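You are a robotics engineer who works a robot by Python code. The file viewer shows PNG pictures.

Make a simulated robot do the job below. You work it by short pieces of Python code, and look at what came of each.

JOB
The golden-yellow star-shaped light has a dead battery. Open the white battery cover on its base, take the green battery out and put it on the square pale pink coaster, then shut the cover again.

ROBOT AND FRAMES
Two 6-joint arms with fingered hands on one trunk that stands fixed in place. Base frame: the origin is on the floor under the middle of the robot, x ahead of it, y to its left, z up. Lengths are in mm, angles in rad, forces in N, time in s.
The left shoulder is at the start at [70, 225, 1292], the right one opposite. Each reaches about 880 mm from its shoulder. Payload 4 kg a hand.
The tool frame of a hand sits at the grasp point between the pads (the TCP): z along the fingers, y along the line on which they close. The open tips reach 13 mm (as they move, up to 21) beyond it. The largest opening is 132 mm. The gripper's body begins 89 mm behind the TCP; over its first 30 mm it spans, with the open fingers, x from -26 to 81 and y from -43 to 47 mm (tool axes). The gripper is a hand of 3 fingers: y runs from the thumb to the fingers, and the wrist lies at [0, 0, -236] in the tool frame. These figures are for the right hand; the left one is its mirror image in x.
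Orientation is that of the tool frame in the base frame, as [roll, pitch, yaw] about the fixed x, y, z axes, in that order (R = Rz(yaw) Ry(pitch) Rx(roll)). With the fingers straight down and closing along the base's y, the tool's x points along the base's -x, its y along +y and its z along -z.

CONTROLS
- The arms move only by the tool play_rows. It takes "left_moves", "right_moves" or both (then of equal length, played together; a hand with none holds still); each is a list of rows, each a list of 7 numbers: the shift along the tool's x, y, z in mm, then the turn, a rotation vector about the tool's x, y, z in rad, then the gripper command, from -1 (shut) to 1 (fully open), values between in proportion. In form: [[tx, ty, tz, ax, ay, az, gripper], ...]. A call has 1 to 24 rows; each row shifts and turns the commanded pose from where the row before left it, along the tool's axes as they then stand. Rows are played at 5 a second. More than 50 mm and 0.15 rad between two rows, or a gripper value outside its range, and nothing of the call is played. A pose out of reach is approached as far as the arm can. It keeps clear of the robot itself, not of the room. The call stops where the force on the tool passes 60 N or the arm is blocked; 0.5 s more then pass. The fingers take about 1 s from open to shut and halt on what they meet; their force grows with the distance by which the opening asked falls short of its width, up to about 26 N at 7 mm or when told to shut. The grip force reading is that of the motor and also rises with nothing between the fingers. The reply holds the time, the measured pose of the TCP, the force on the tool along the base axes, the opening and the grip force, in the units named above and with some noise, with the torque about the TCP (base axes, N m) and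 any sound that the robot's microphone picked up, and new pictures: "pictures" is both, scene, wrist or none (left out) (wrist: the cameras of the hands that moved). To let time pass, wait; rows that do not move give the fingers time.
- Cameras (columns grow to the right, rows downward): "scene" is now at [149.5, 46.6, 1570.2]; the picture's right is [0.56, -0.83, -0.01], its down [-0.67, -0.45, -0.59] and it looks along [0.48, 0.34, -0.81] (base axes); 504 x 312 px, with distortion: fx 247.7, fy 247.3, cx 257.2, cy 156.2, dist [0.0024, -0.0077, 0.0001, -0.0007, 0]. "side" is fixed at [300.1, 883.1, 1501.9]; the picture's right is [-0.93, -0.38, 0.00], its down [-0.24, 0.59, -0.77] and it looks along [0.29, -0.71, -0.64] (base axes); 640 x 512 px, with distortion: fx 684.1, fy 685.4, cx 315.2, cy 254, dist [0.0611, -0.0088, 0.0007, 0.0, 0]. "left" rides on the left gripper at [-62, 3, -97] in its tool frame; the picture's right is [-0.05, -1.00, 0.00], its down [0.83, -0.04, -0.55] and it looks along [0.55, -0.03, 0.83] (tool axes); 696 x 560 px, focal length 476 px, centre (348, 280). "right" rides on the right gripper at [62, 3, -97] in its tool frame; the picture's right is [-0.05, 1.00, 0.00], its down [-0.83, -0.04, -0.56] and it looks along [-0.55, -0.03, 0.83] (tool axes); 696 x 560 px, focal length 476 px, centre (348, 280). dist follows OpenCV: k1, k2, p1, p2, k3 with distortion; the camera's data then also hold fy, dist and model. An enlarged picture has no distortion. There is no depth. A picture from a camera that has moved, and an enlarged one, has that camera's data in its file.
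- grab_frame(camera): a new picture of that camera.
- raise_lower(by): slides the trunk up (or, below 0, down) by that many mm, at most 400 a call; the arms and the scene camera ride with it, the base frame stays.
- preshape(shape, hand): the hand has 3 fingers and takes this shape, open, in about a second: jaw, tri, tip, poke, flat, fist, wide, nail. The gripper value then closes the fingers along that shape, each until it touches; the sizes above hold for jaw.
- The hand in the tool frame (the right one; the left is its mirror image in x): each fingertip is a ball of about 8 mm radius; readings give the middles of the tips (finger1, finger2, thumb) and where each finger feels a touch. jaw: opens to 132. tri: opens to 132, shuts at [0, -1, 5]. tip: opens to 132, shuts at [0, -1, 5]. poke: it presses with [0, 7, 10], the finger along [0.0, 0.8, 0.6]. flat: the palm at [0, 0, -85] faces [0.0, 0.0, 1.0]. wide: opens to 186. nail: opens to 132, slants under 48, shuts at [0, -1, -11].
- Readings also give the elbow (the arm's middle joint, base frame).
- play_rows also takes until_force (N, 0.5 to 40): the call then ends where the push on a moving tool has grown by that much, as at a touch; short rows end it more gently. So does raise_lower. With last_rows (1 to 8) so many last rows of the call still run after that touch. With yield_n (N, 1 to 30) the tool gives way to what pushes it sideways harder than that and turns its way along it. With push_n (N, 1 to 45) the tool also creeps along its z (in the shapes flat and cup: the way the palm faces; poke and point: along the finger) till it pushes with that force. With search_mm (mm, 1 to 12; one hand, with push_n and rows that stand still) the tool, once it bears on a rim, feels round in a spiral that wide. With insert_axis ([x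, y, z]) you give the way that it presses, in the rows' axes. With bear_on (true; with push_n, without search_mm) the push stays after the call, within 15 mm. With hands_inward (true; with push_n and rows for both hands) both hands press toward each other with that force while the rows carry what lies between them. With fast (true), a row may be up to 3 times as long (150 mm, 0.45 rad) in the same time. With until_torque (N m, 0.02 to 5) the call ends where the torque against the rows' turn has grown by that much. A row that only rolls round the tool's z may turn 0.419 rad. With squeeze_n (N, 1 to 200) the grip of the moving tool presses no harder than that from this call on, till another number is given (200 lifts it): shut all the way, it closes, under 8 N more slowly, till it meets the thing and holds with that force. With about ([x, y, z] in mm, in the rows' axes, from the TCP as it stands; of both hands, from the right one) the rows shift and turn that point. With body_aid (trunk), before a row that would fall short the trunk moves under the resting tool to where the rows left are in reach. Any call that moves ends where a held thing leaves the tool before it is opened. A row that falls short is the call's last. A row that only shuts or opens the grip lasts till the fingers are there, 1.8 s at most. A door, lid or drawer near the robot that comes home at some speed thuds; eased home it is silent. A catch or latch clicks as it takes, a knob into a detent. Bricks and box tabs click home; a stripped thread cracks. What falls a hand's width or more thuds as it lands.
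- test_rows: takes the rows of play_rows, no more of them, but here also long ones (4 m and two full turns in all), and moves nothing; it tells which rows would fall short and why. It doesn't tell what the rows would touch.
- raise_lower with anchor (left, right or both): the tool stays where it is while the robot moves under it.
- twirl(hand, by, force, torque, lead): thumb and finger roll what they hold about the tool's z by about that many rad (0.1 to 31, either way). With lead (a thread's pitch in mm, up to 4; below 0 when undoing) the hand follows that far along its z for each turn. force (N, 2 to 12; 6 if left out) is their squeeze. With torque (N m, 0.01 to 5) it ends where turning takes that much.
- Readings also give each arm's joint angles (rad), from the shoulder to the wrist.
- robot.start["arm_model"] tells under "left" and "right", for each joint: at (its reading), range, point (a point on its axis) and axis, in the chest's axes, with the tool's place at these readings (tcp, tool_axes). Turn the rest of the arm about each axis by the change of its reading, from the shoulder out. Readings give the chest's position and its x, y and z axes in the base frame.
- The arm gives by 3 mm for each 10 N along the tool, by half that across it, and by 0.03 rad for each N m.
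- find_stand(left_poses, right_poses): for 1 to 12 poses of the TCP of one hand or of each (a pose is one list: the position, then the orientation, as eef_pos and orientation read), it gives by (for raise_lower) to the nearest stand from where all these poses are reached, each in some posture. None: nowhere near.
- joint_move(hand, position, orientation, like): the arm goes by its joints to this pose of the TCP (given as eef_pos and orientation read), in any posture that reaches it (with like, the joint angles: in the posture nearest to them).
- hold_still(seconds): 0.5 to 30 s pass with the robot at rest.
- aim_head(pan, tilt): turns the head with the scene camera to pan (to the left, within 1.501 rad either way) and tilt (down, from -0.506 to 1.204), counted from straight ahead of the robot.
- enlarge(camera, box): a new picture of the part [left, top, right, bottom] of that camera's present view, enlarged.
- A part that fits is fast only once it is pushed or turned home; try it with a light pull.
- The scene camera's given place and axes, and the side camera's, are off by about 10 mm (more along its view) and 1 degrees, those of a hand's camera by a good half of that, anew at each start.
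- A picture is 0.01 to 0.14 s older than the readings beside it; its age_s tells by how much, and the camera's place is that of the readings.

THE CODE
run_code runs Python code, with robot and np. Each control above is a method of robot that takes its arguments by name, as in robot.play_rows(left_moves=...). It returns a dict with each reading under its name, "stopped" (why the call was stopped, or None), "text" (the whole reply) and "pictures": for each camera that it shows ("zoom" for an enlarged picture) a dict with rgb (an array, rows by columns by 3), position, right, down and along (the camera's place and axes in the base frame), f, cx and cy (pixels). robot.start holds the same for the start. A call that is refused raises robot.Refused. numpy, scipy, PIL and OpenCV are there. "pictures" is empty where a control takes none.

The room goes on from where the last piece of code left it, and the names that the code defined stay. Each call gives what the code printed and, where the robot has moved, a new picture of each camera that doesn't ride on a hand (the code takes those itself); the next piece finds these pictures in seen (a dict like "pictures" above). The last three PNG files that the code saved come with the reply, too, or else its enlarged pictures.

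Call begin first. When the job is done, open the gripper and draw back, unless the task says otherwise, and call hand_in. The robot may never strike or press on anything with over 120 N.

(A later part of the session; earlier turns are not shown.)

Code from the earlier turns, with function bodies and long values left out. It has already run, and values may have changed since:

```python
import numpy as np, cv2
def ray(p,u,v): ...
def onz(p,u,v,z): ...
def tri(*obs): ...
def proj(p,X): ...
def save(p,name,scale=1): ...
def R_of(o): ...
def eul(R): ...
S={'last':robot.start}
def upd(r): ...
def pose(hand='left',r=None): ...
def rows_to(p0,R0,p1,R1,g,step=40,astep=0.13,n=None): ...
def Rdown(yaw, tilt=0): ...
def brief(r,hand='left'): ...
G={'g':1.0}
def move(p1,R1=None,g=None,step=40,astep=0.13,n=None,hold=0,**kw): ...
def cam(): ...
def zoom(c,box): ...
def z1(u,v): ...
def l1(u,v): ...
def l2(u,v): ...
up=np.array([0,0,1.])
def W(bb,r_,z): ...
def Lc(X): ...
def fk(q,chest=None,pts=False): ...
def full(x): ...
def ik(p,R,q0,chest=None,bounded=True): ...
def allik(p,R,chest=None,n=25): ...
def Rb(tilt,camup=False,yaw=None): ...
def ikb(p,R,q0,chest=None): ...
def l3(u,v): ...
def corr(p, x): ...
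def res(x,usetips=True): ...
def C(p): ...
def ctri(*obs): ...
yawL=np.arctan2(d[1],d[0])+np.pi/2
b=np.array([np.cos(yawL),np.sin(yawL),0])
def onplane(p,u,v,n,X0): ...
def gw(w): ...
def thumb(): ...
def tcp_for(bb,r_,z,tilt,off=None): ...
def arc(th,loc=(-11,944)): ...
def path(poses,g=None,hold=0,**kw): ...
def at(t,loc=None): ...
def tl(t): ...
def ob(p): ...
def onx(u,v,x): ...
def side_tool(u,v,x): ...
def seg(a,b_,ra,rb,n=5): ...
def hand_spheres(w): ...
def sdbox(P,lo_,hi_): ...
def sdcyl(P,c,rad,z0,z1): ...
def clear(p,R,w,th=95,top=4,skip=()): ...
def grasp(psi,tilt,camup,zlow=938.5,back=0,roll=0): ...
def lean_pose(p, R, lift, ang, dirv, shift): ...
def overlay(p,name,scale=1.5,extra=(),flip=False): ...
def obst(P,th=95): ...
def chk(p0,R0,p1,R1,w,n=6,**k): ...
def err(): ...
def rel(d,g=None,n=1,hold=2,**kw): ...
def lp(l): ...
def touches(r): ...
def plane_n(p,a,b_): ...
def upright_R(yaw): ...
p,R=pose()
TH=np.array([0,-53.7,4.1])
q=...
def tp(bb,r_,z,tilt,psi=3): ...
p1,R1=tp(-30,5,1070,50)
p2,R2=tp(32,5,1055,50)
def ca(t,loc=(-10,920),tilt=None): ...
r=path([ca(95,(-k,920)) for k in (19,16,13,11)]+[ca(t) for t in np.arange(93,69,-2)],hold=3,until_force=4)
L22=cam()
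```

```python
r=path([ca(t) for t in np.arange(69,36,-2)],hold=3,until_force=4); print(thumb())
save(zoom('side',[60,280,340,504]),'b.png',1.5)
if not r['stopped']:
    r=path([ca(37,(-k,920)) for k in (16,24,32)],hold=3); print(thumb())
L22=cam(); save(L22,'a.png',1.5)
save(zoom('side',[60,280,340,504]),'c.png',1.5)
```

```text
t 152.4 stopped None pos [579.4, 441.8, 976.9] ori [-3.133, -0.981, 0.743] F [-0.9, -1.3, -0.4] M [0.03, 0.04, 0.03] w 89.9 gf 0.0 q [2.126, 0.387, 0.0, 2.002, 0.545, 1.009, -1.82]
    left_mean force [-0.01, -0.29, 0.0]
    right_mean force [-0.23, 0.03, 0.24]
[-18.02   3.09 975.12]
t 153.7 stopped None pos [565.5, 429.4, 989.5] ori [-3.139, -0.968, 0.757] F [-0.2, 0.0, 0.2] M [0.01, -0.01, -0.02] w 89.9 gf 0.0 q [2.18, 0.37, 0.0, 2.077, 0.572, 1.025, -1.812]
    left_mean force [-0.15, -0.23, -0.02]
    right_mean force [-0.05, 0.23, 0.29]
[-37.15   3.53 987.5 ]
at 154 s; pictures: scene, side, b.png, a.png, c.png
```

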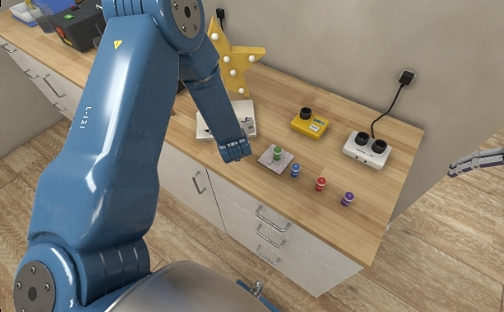

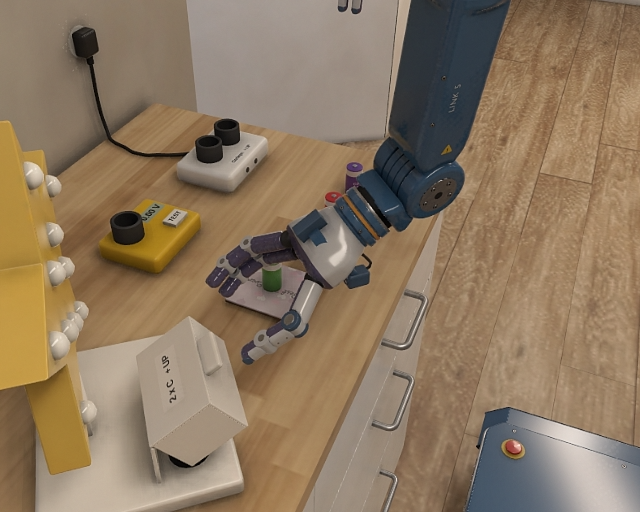

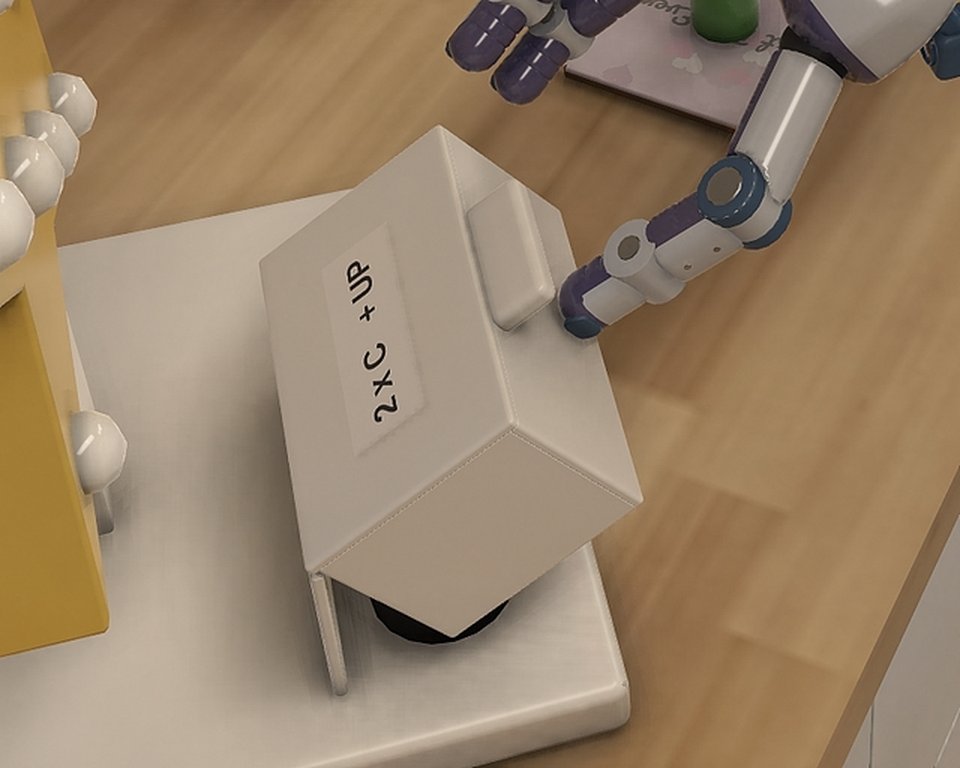

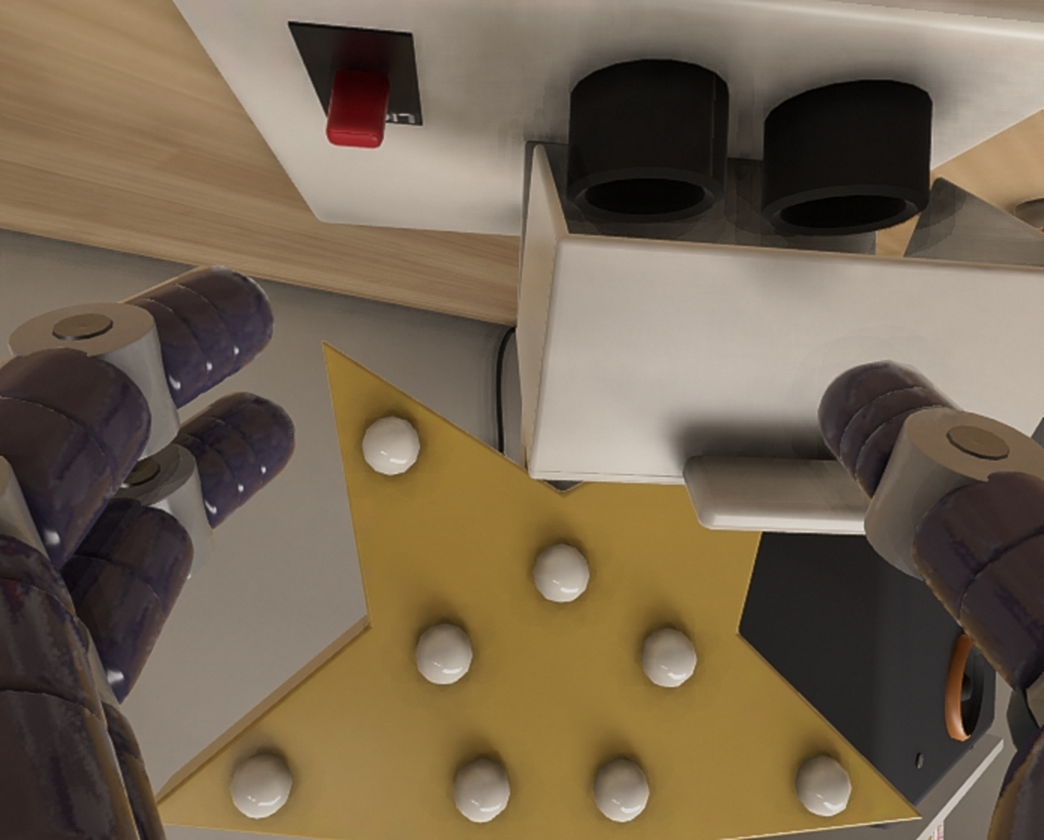

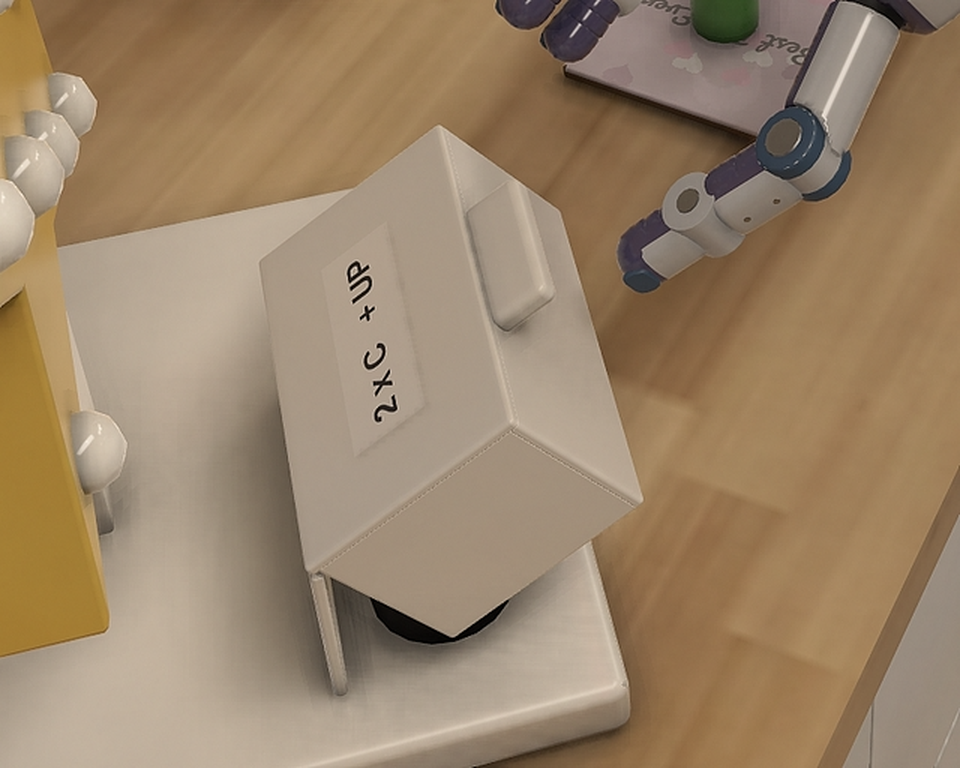

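```python
wp=[tp(-35,2,1040,42),tp(10,2,1046,40)]
a=arc(50,(-6,971)); wp.append(tp(a[0],2,a[1],40))
pr=pose()
for w in wp: print(chk(*pr,*w,90,th=38)); pr=w
r=move(*wp[0],step=10,astep=0.05,hold=1,until_force=3)
if not r['stopped']: r=move(*wp[1],step=8,hold=1,until_force=3)
if not r['stopped']: r=move(*wp[2],step=5,hold=2,until_force=3); print(thumb())
def cb(t): 
    a=arc(t,(-6,971)); return tp(a[0],2,a[1],40+(50-t)/50*5)
if not r['stopped']: r=path([cb(t) for t in np.arange(48,9,-2)],hold=3,until_force=4); print(thumb())
L22=cam(); save(L22,'a.png',1.5)
save(zoom('side',[60,280,340,504]),'c.png',1.5)
```

```text
(22.1, 'front', 't16')
(23.6, 'tab', 't16')
(14.7, 'front', 't0')
t 156.6 stopped None pos [567.1, 431.1, 1044.6] ori [3.14, -0.74, 0.762] F [-0.7, -1.4, -0.6] M [-0.03, 0.01, -0.02] w 89.9 gf 0.1 q [2.48, 0.522, 0.0, 2.077, 0.918, 0.74, -2.321]
t 159.4 stopped None pos [600.4, 463.0, 1048.4] ori [-3.139, -0.693, 0.754] F [0.2, -0.9, -0.5] M [0.03, 0.03, 0.02] w 89.9 gf 0.0 q [2.454, 0.562, 0.0, 1.892, 1.105, 0.627, -2.595]
t 161.3 stopped None pos [615.9, 471.3, 1028.6] ori [3.14, -0.699, 0.756] F [0.3, -0.5, -0.6] M [0.03, -0.02, 0.01] w 89.9 gf 0.0 q [2.367, 0.546, 0.0, 1.817, 1.061, 0.583, -2.543]
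[  27.92    4.29 1025.49]
t 166.0 stopped None pos [589.9, 452.3, 985.8] ori [3.137, -0.772, 0.759] F [0.4, 0.7, -0.8] M [0.0, 0.0, 0.0] w 89.9 gf 0.0 q [2.253, 0.496, 0.0, 1.925, 0.737, 0.714, -2.135]
    left_mean force [0.35, 0.03, -0.19]
    right_mean force [-0.2, 0.08, 0.03]
[ -4.03   1.92 982.82]
at 166 s; pictures: scene, side, a.png, c.png
```

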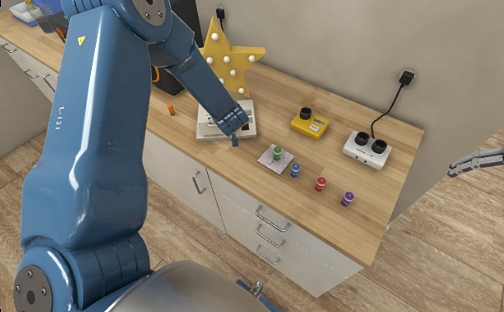

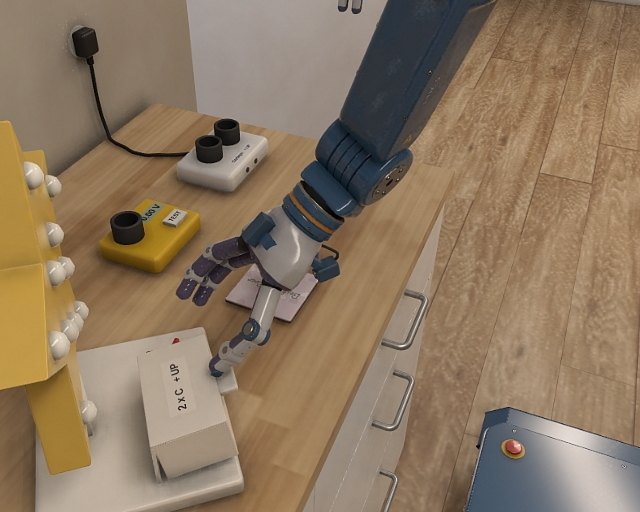

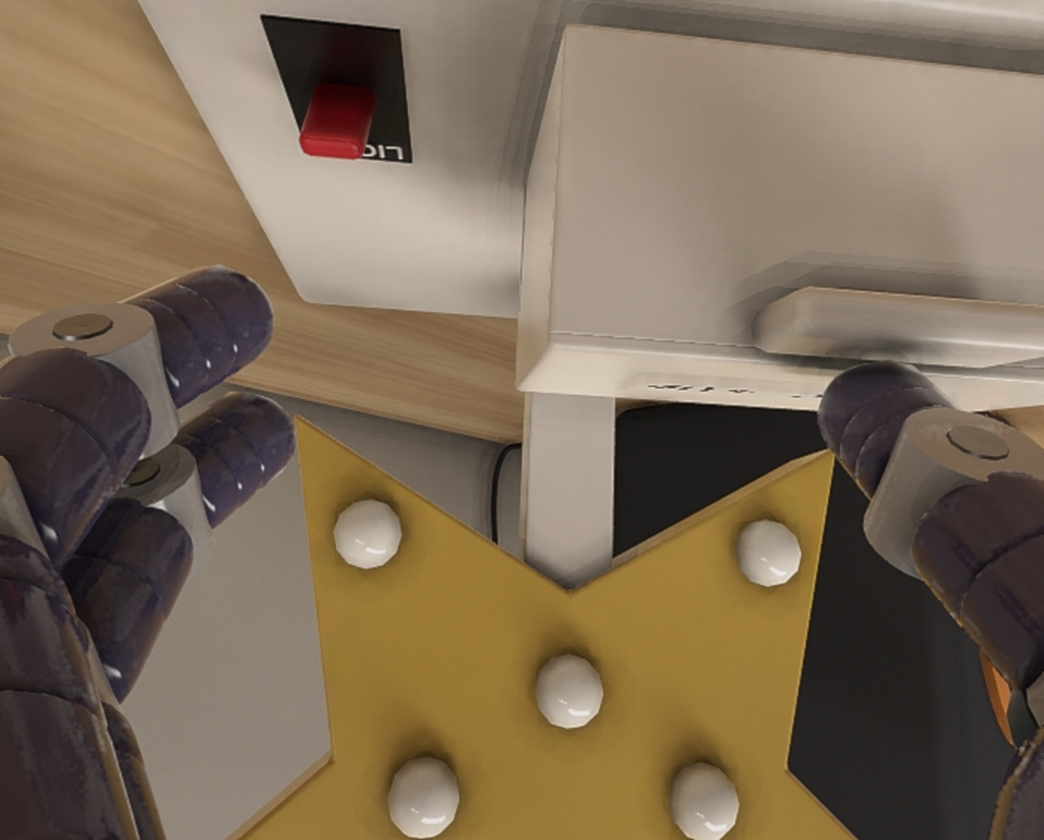

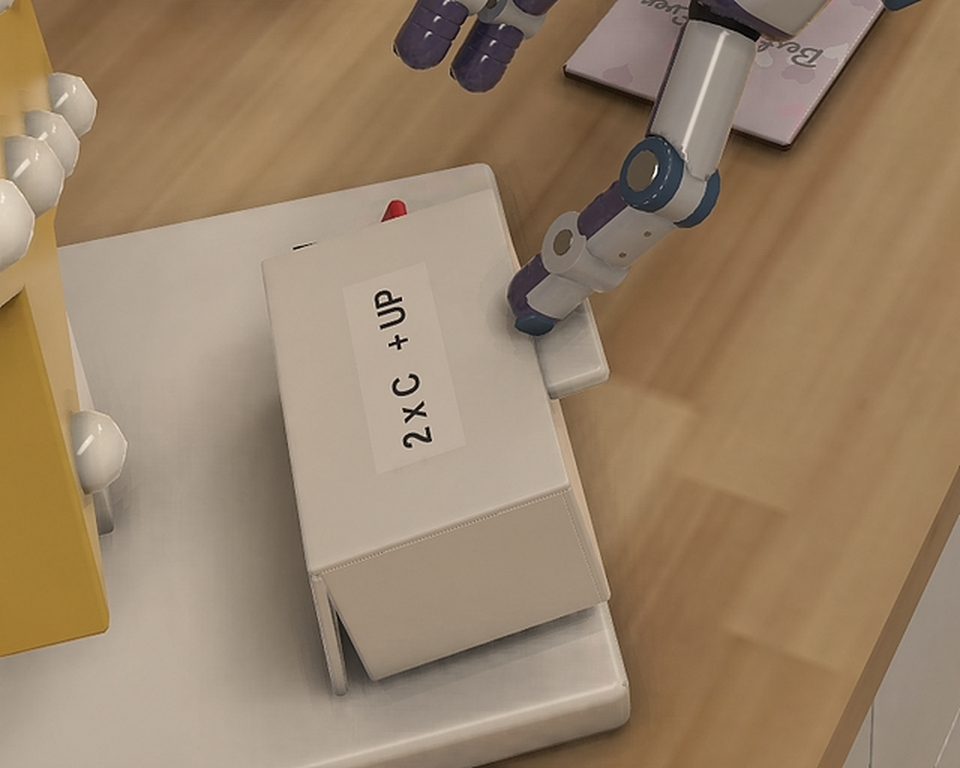

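```python
r=path([cb(t) for t in np.arange(9,-6,-1)],hold=0,until_force=4); print(thumb())
print([l for l in r['text'].split('\n') if any(k in l for k in ('sound','heard','click','thud','microph'))])
r=upd(robot.hold_still(seconds=0.6)); print(r.get('left_mean force'),r.get('left_touch'),thumb())
L22=cam(); save(L22,'a.png',1.5)
save(zoom('side',[125,400,255,504]),'c.png',1.5)
```

```text
t 169.2 stopped stopped in row 13 (left hand): the force on the tool changed by as much as was asked; the commanded pose now lies on the row's line, as far along as the tool got pos [590.8, 449.7, 972.6] ori [-3.136, -0.782, 0.749] F [-0.1, -0.7, -0.4] M [0.0, 0.0, 0.03] w 89.0 gf 0.1 q [2.208, 0.468, 0.0, 1.913, 0.705, 0.724, -2.077]
    heard thud
[ -6.71   3.86 970.76]
['heard: thud']
[-0.01, -0.47, 0.91] [None, None, [-4.5, -60.0, 12.7]] [ -4.73   3.26 970.81]
at 170 s; pictures: scene, side, a.png, c.png
```

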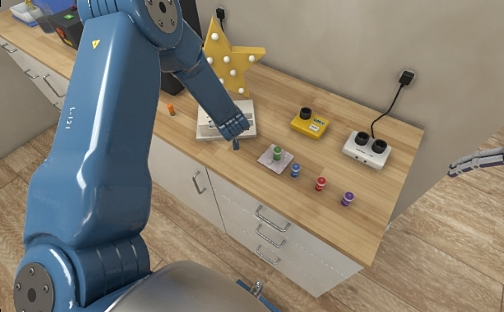

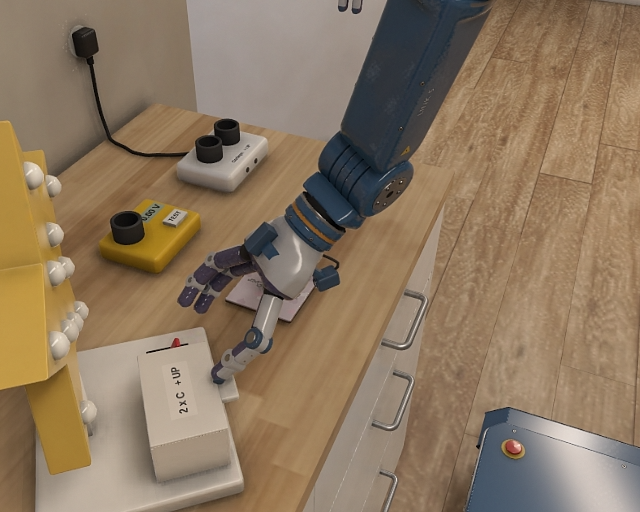

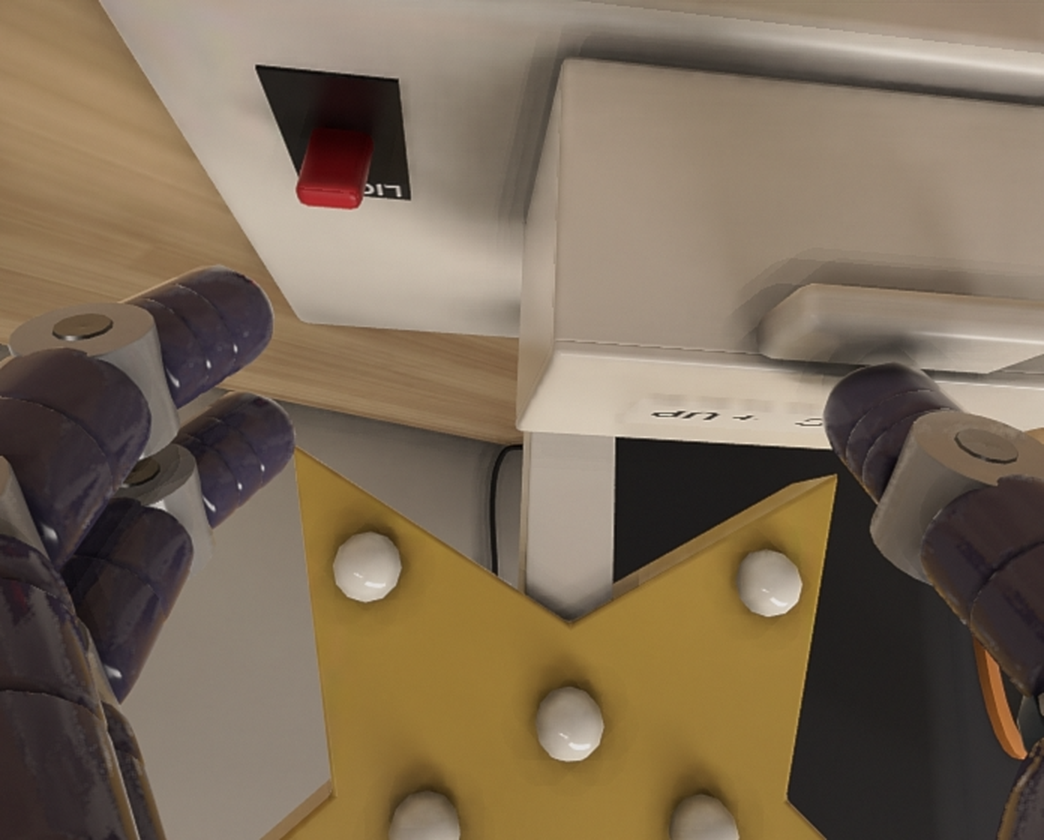

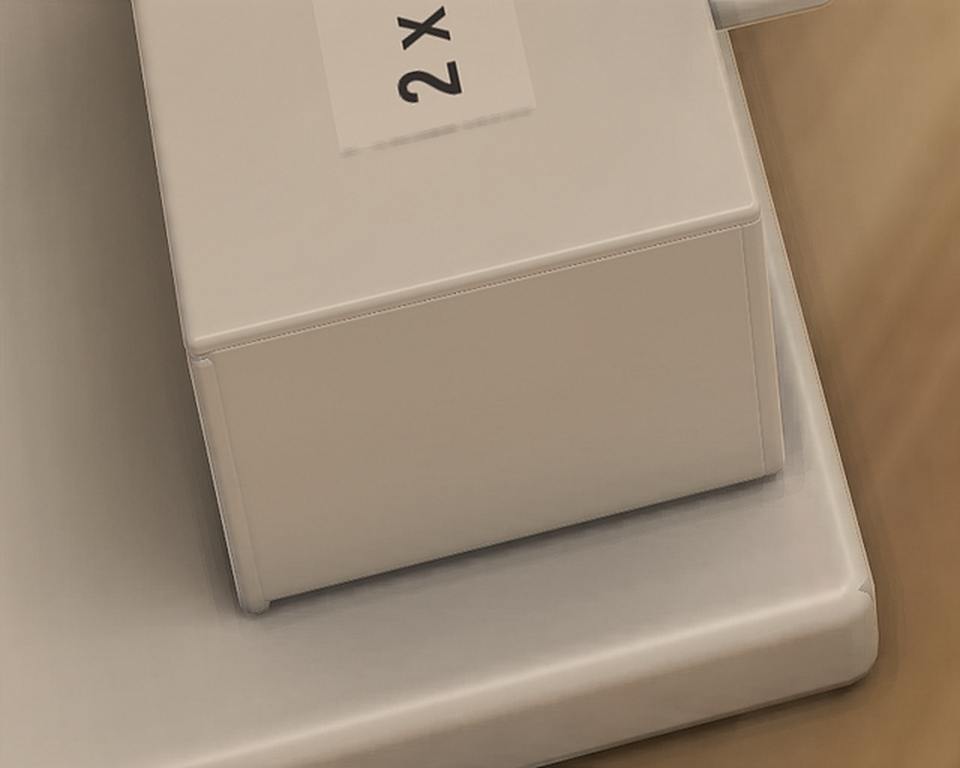

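```python
r=rel(25*up-5*b,n=5,hold=1)
p,R=pose()
r=move(np.array([470,400,1090.]),R,step=15,hold=1)
r=upd(robot.play_rows(left_moves=[[0,0,0,0,0,0,1]]*3,squeeze_n=200)); G['g']=1
r=move(np.array([430,470,1110.]),Rb(np.radians(10),True,0.704) if False else R,step=10,hold=2)
r=upd(robot.hold_still(seconds=2)); brief(r); print(r.get('heard'))
save(zoom('side',[125,400,255,504]),'a.png',1.5)
save(zoom('side',[60,100,420,388]),'b.png',1.5)
save(zoom('scene',[150,70,400,225]),'c.png',2)
```

```text
t 171.3 stopped None pos [586.4, 449.7, 998.0] ori [3.14, -0.791, 0.762] F [-0.4, -0.8, 0.5] M [-0.02, 0.01, -0.01] w 89.7 gf 0.1 q [2.293, 0.497, 0.0, 1.963, 0.744, 0.744, -2.143]
t 174.7 stopped None pos [470.4, 399.5, 1091.2] ori [-3.132, -0.784, 0.758] F [-1.1, 0.9, 0.3] M [-0.01, -0.03, 0.01] w 89.7 gf 0.1 q [2.765, 0.695, 0.0, 2.48, 0.874, 1.065, -2.328]
t 177.5 stopped None pos [453.2, 435.0, 1101.1] ori [-3.095, -0.798, 0.759] F [0.7, -0.5, -0.4] M [0.07, 0.0, -0.02] w 131.3 gf 0.0 q [2.998, 1.412, 0.0, 2.499, 0.754, 1.553, -2.889]
t 179.5 stopped None pos [452.9, 434.9, 1100.8] ori [-3.095, -0.798, 0.761] F [-0.2, -0.4, 0.0] M [0.0, 0.01, 0.0] w 131.3 gf 0.0 q [2.997, 1.41, 0.0, 2.501, 0.752, 1.553, -2.885]
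None
at 179 s; pictures: scene, side, a.png, b.png, c.png
```

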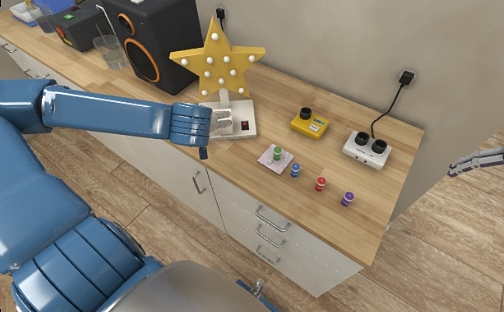

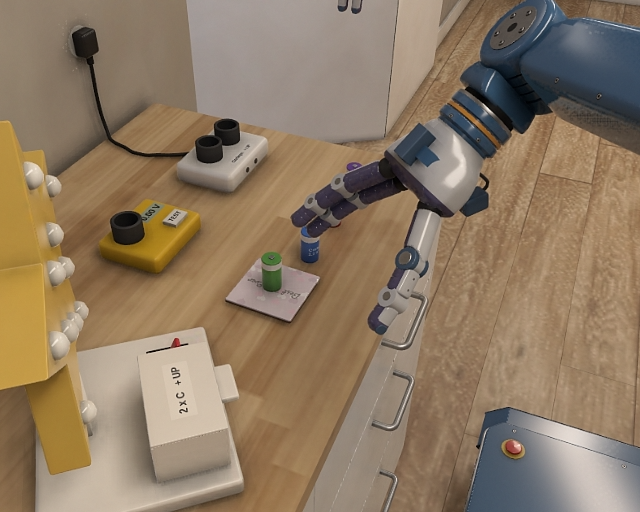

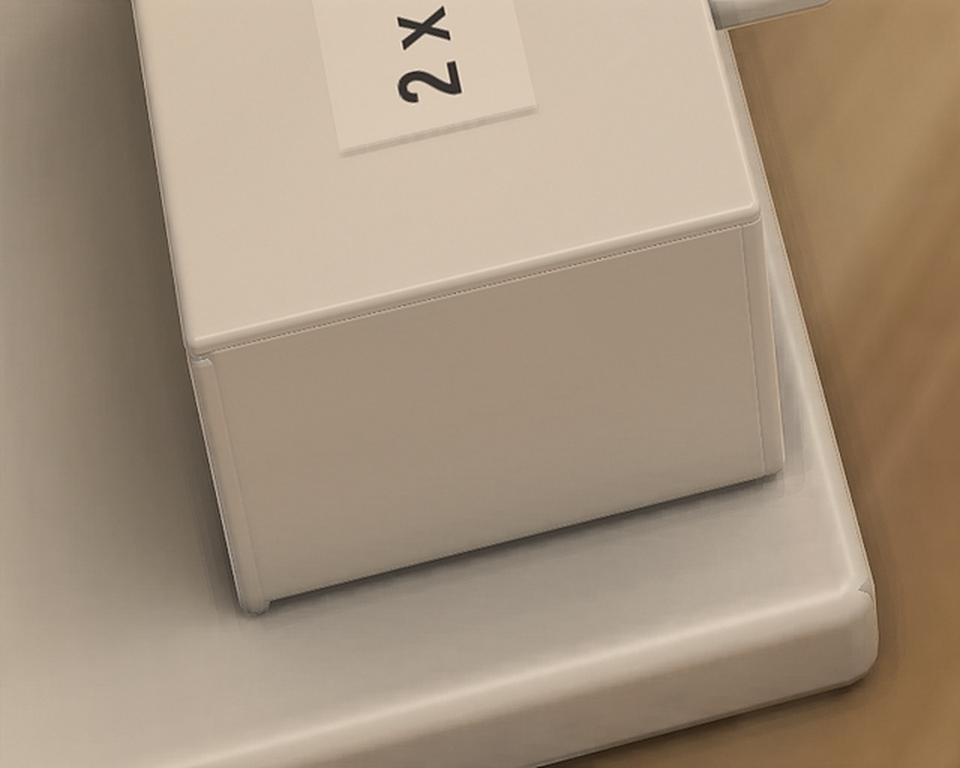

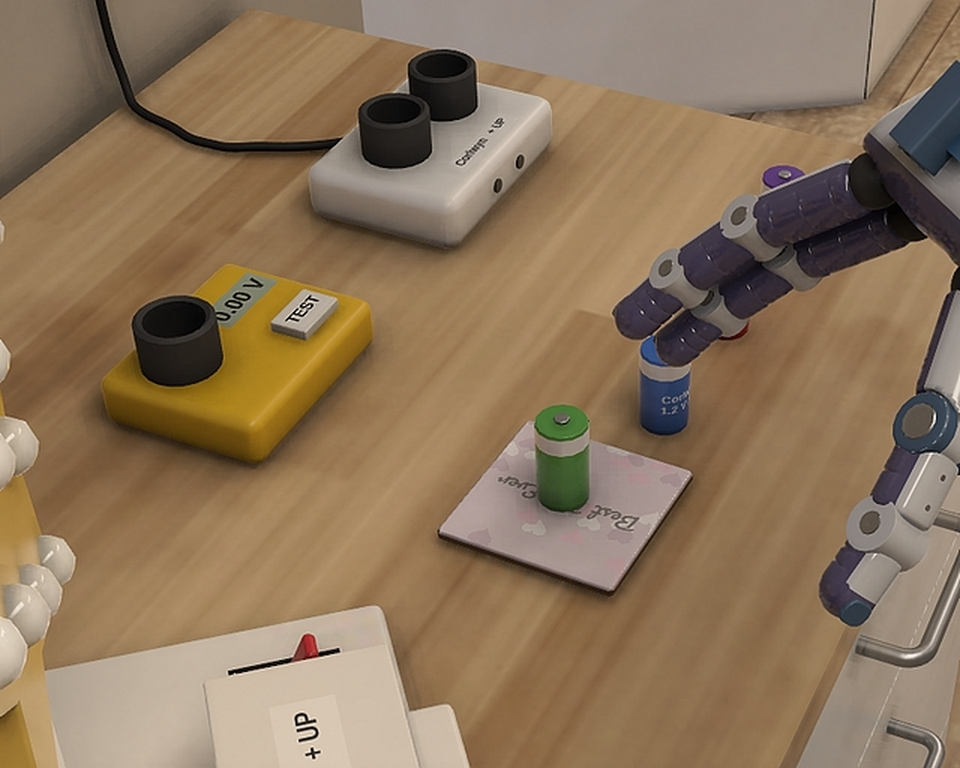

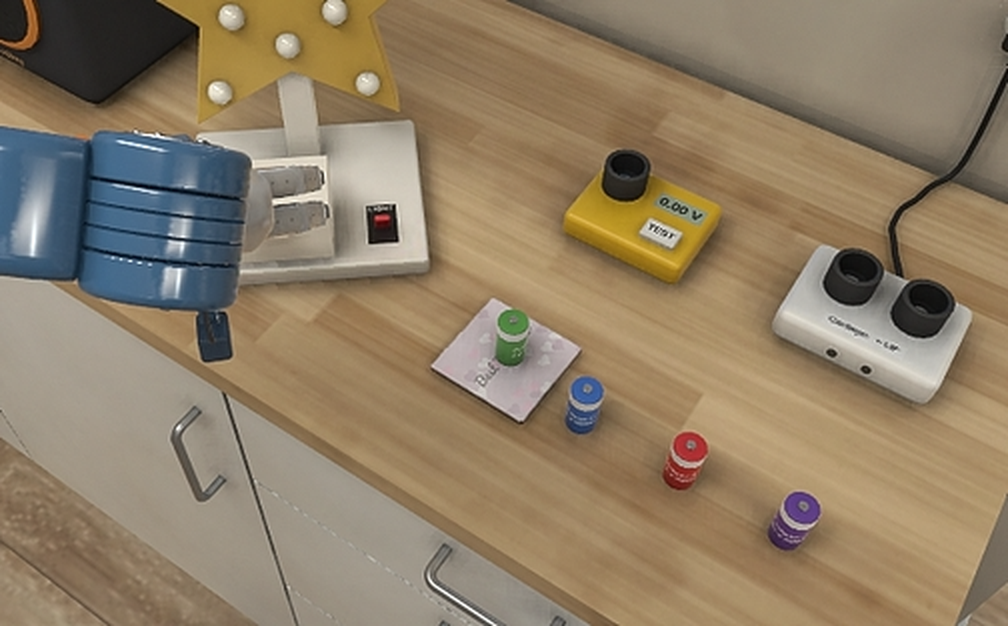

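Request:
hand_in()

```text
Handed in.
```

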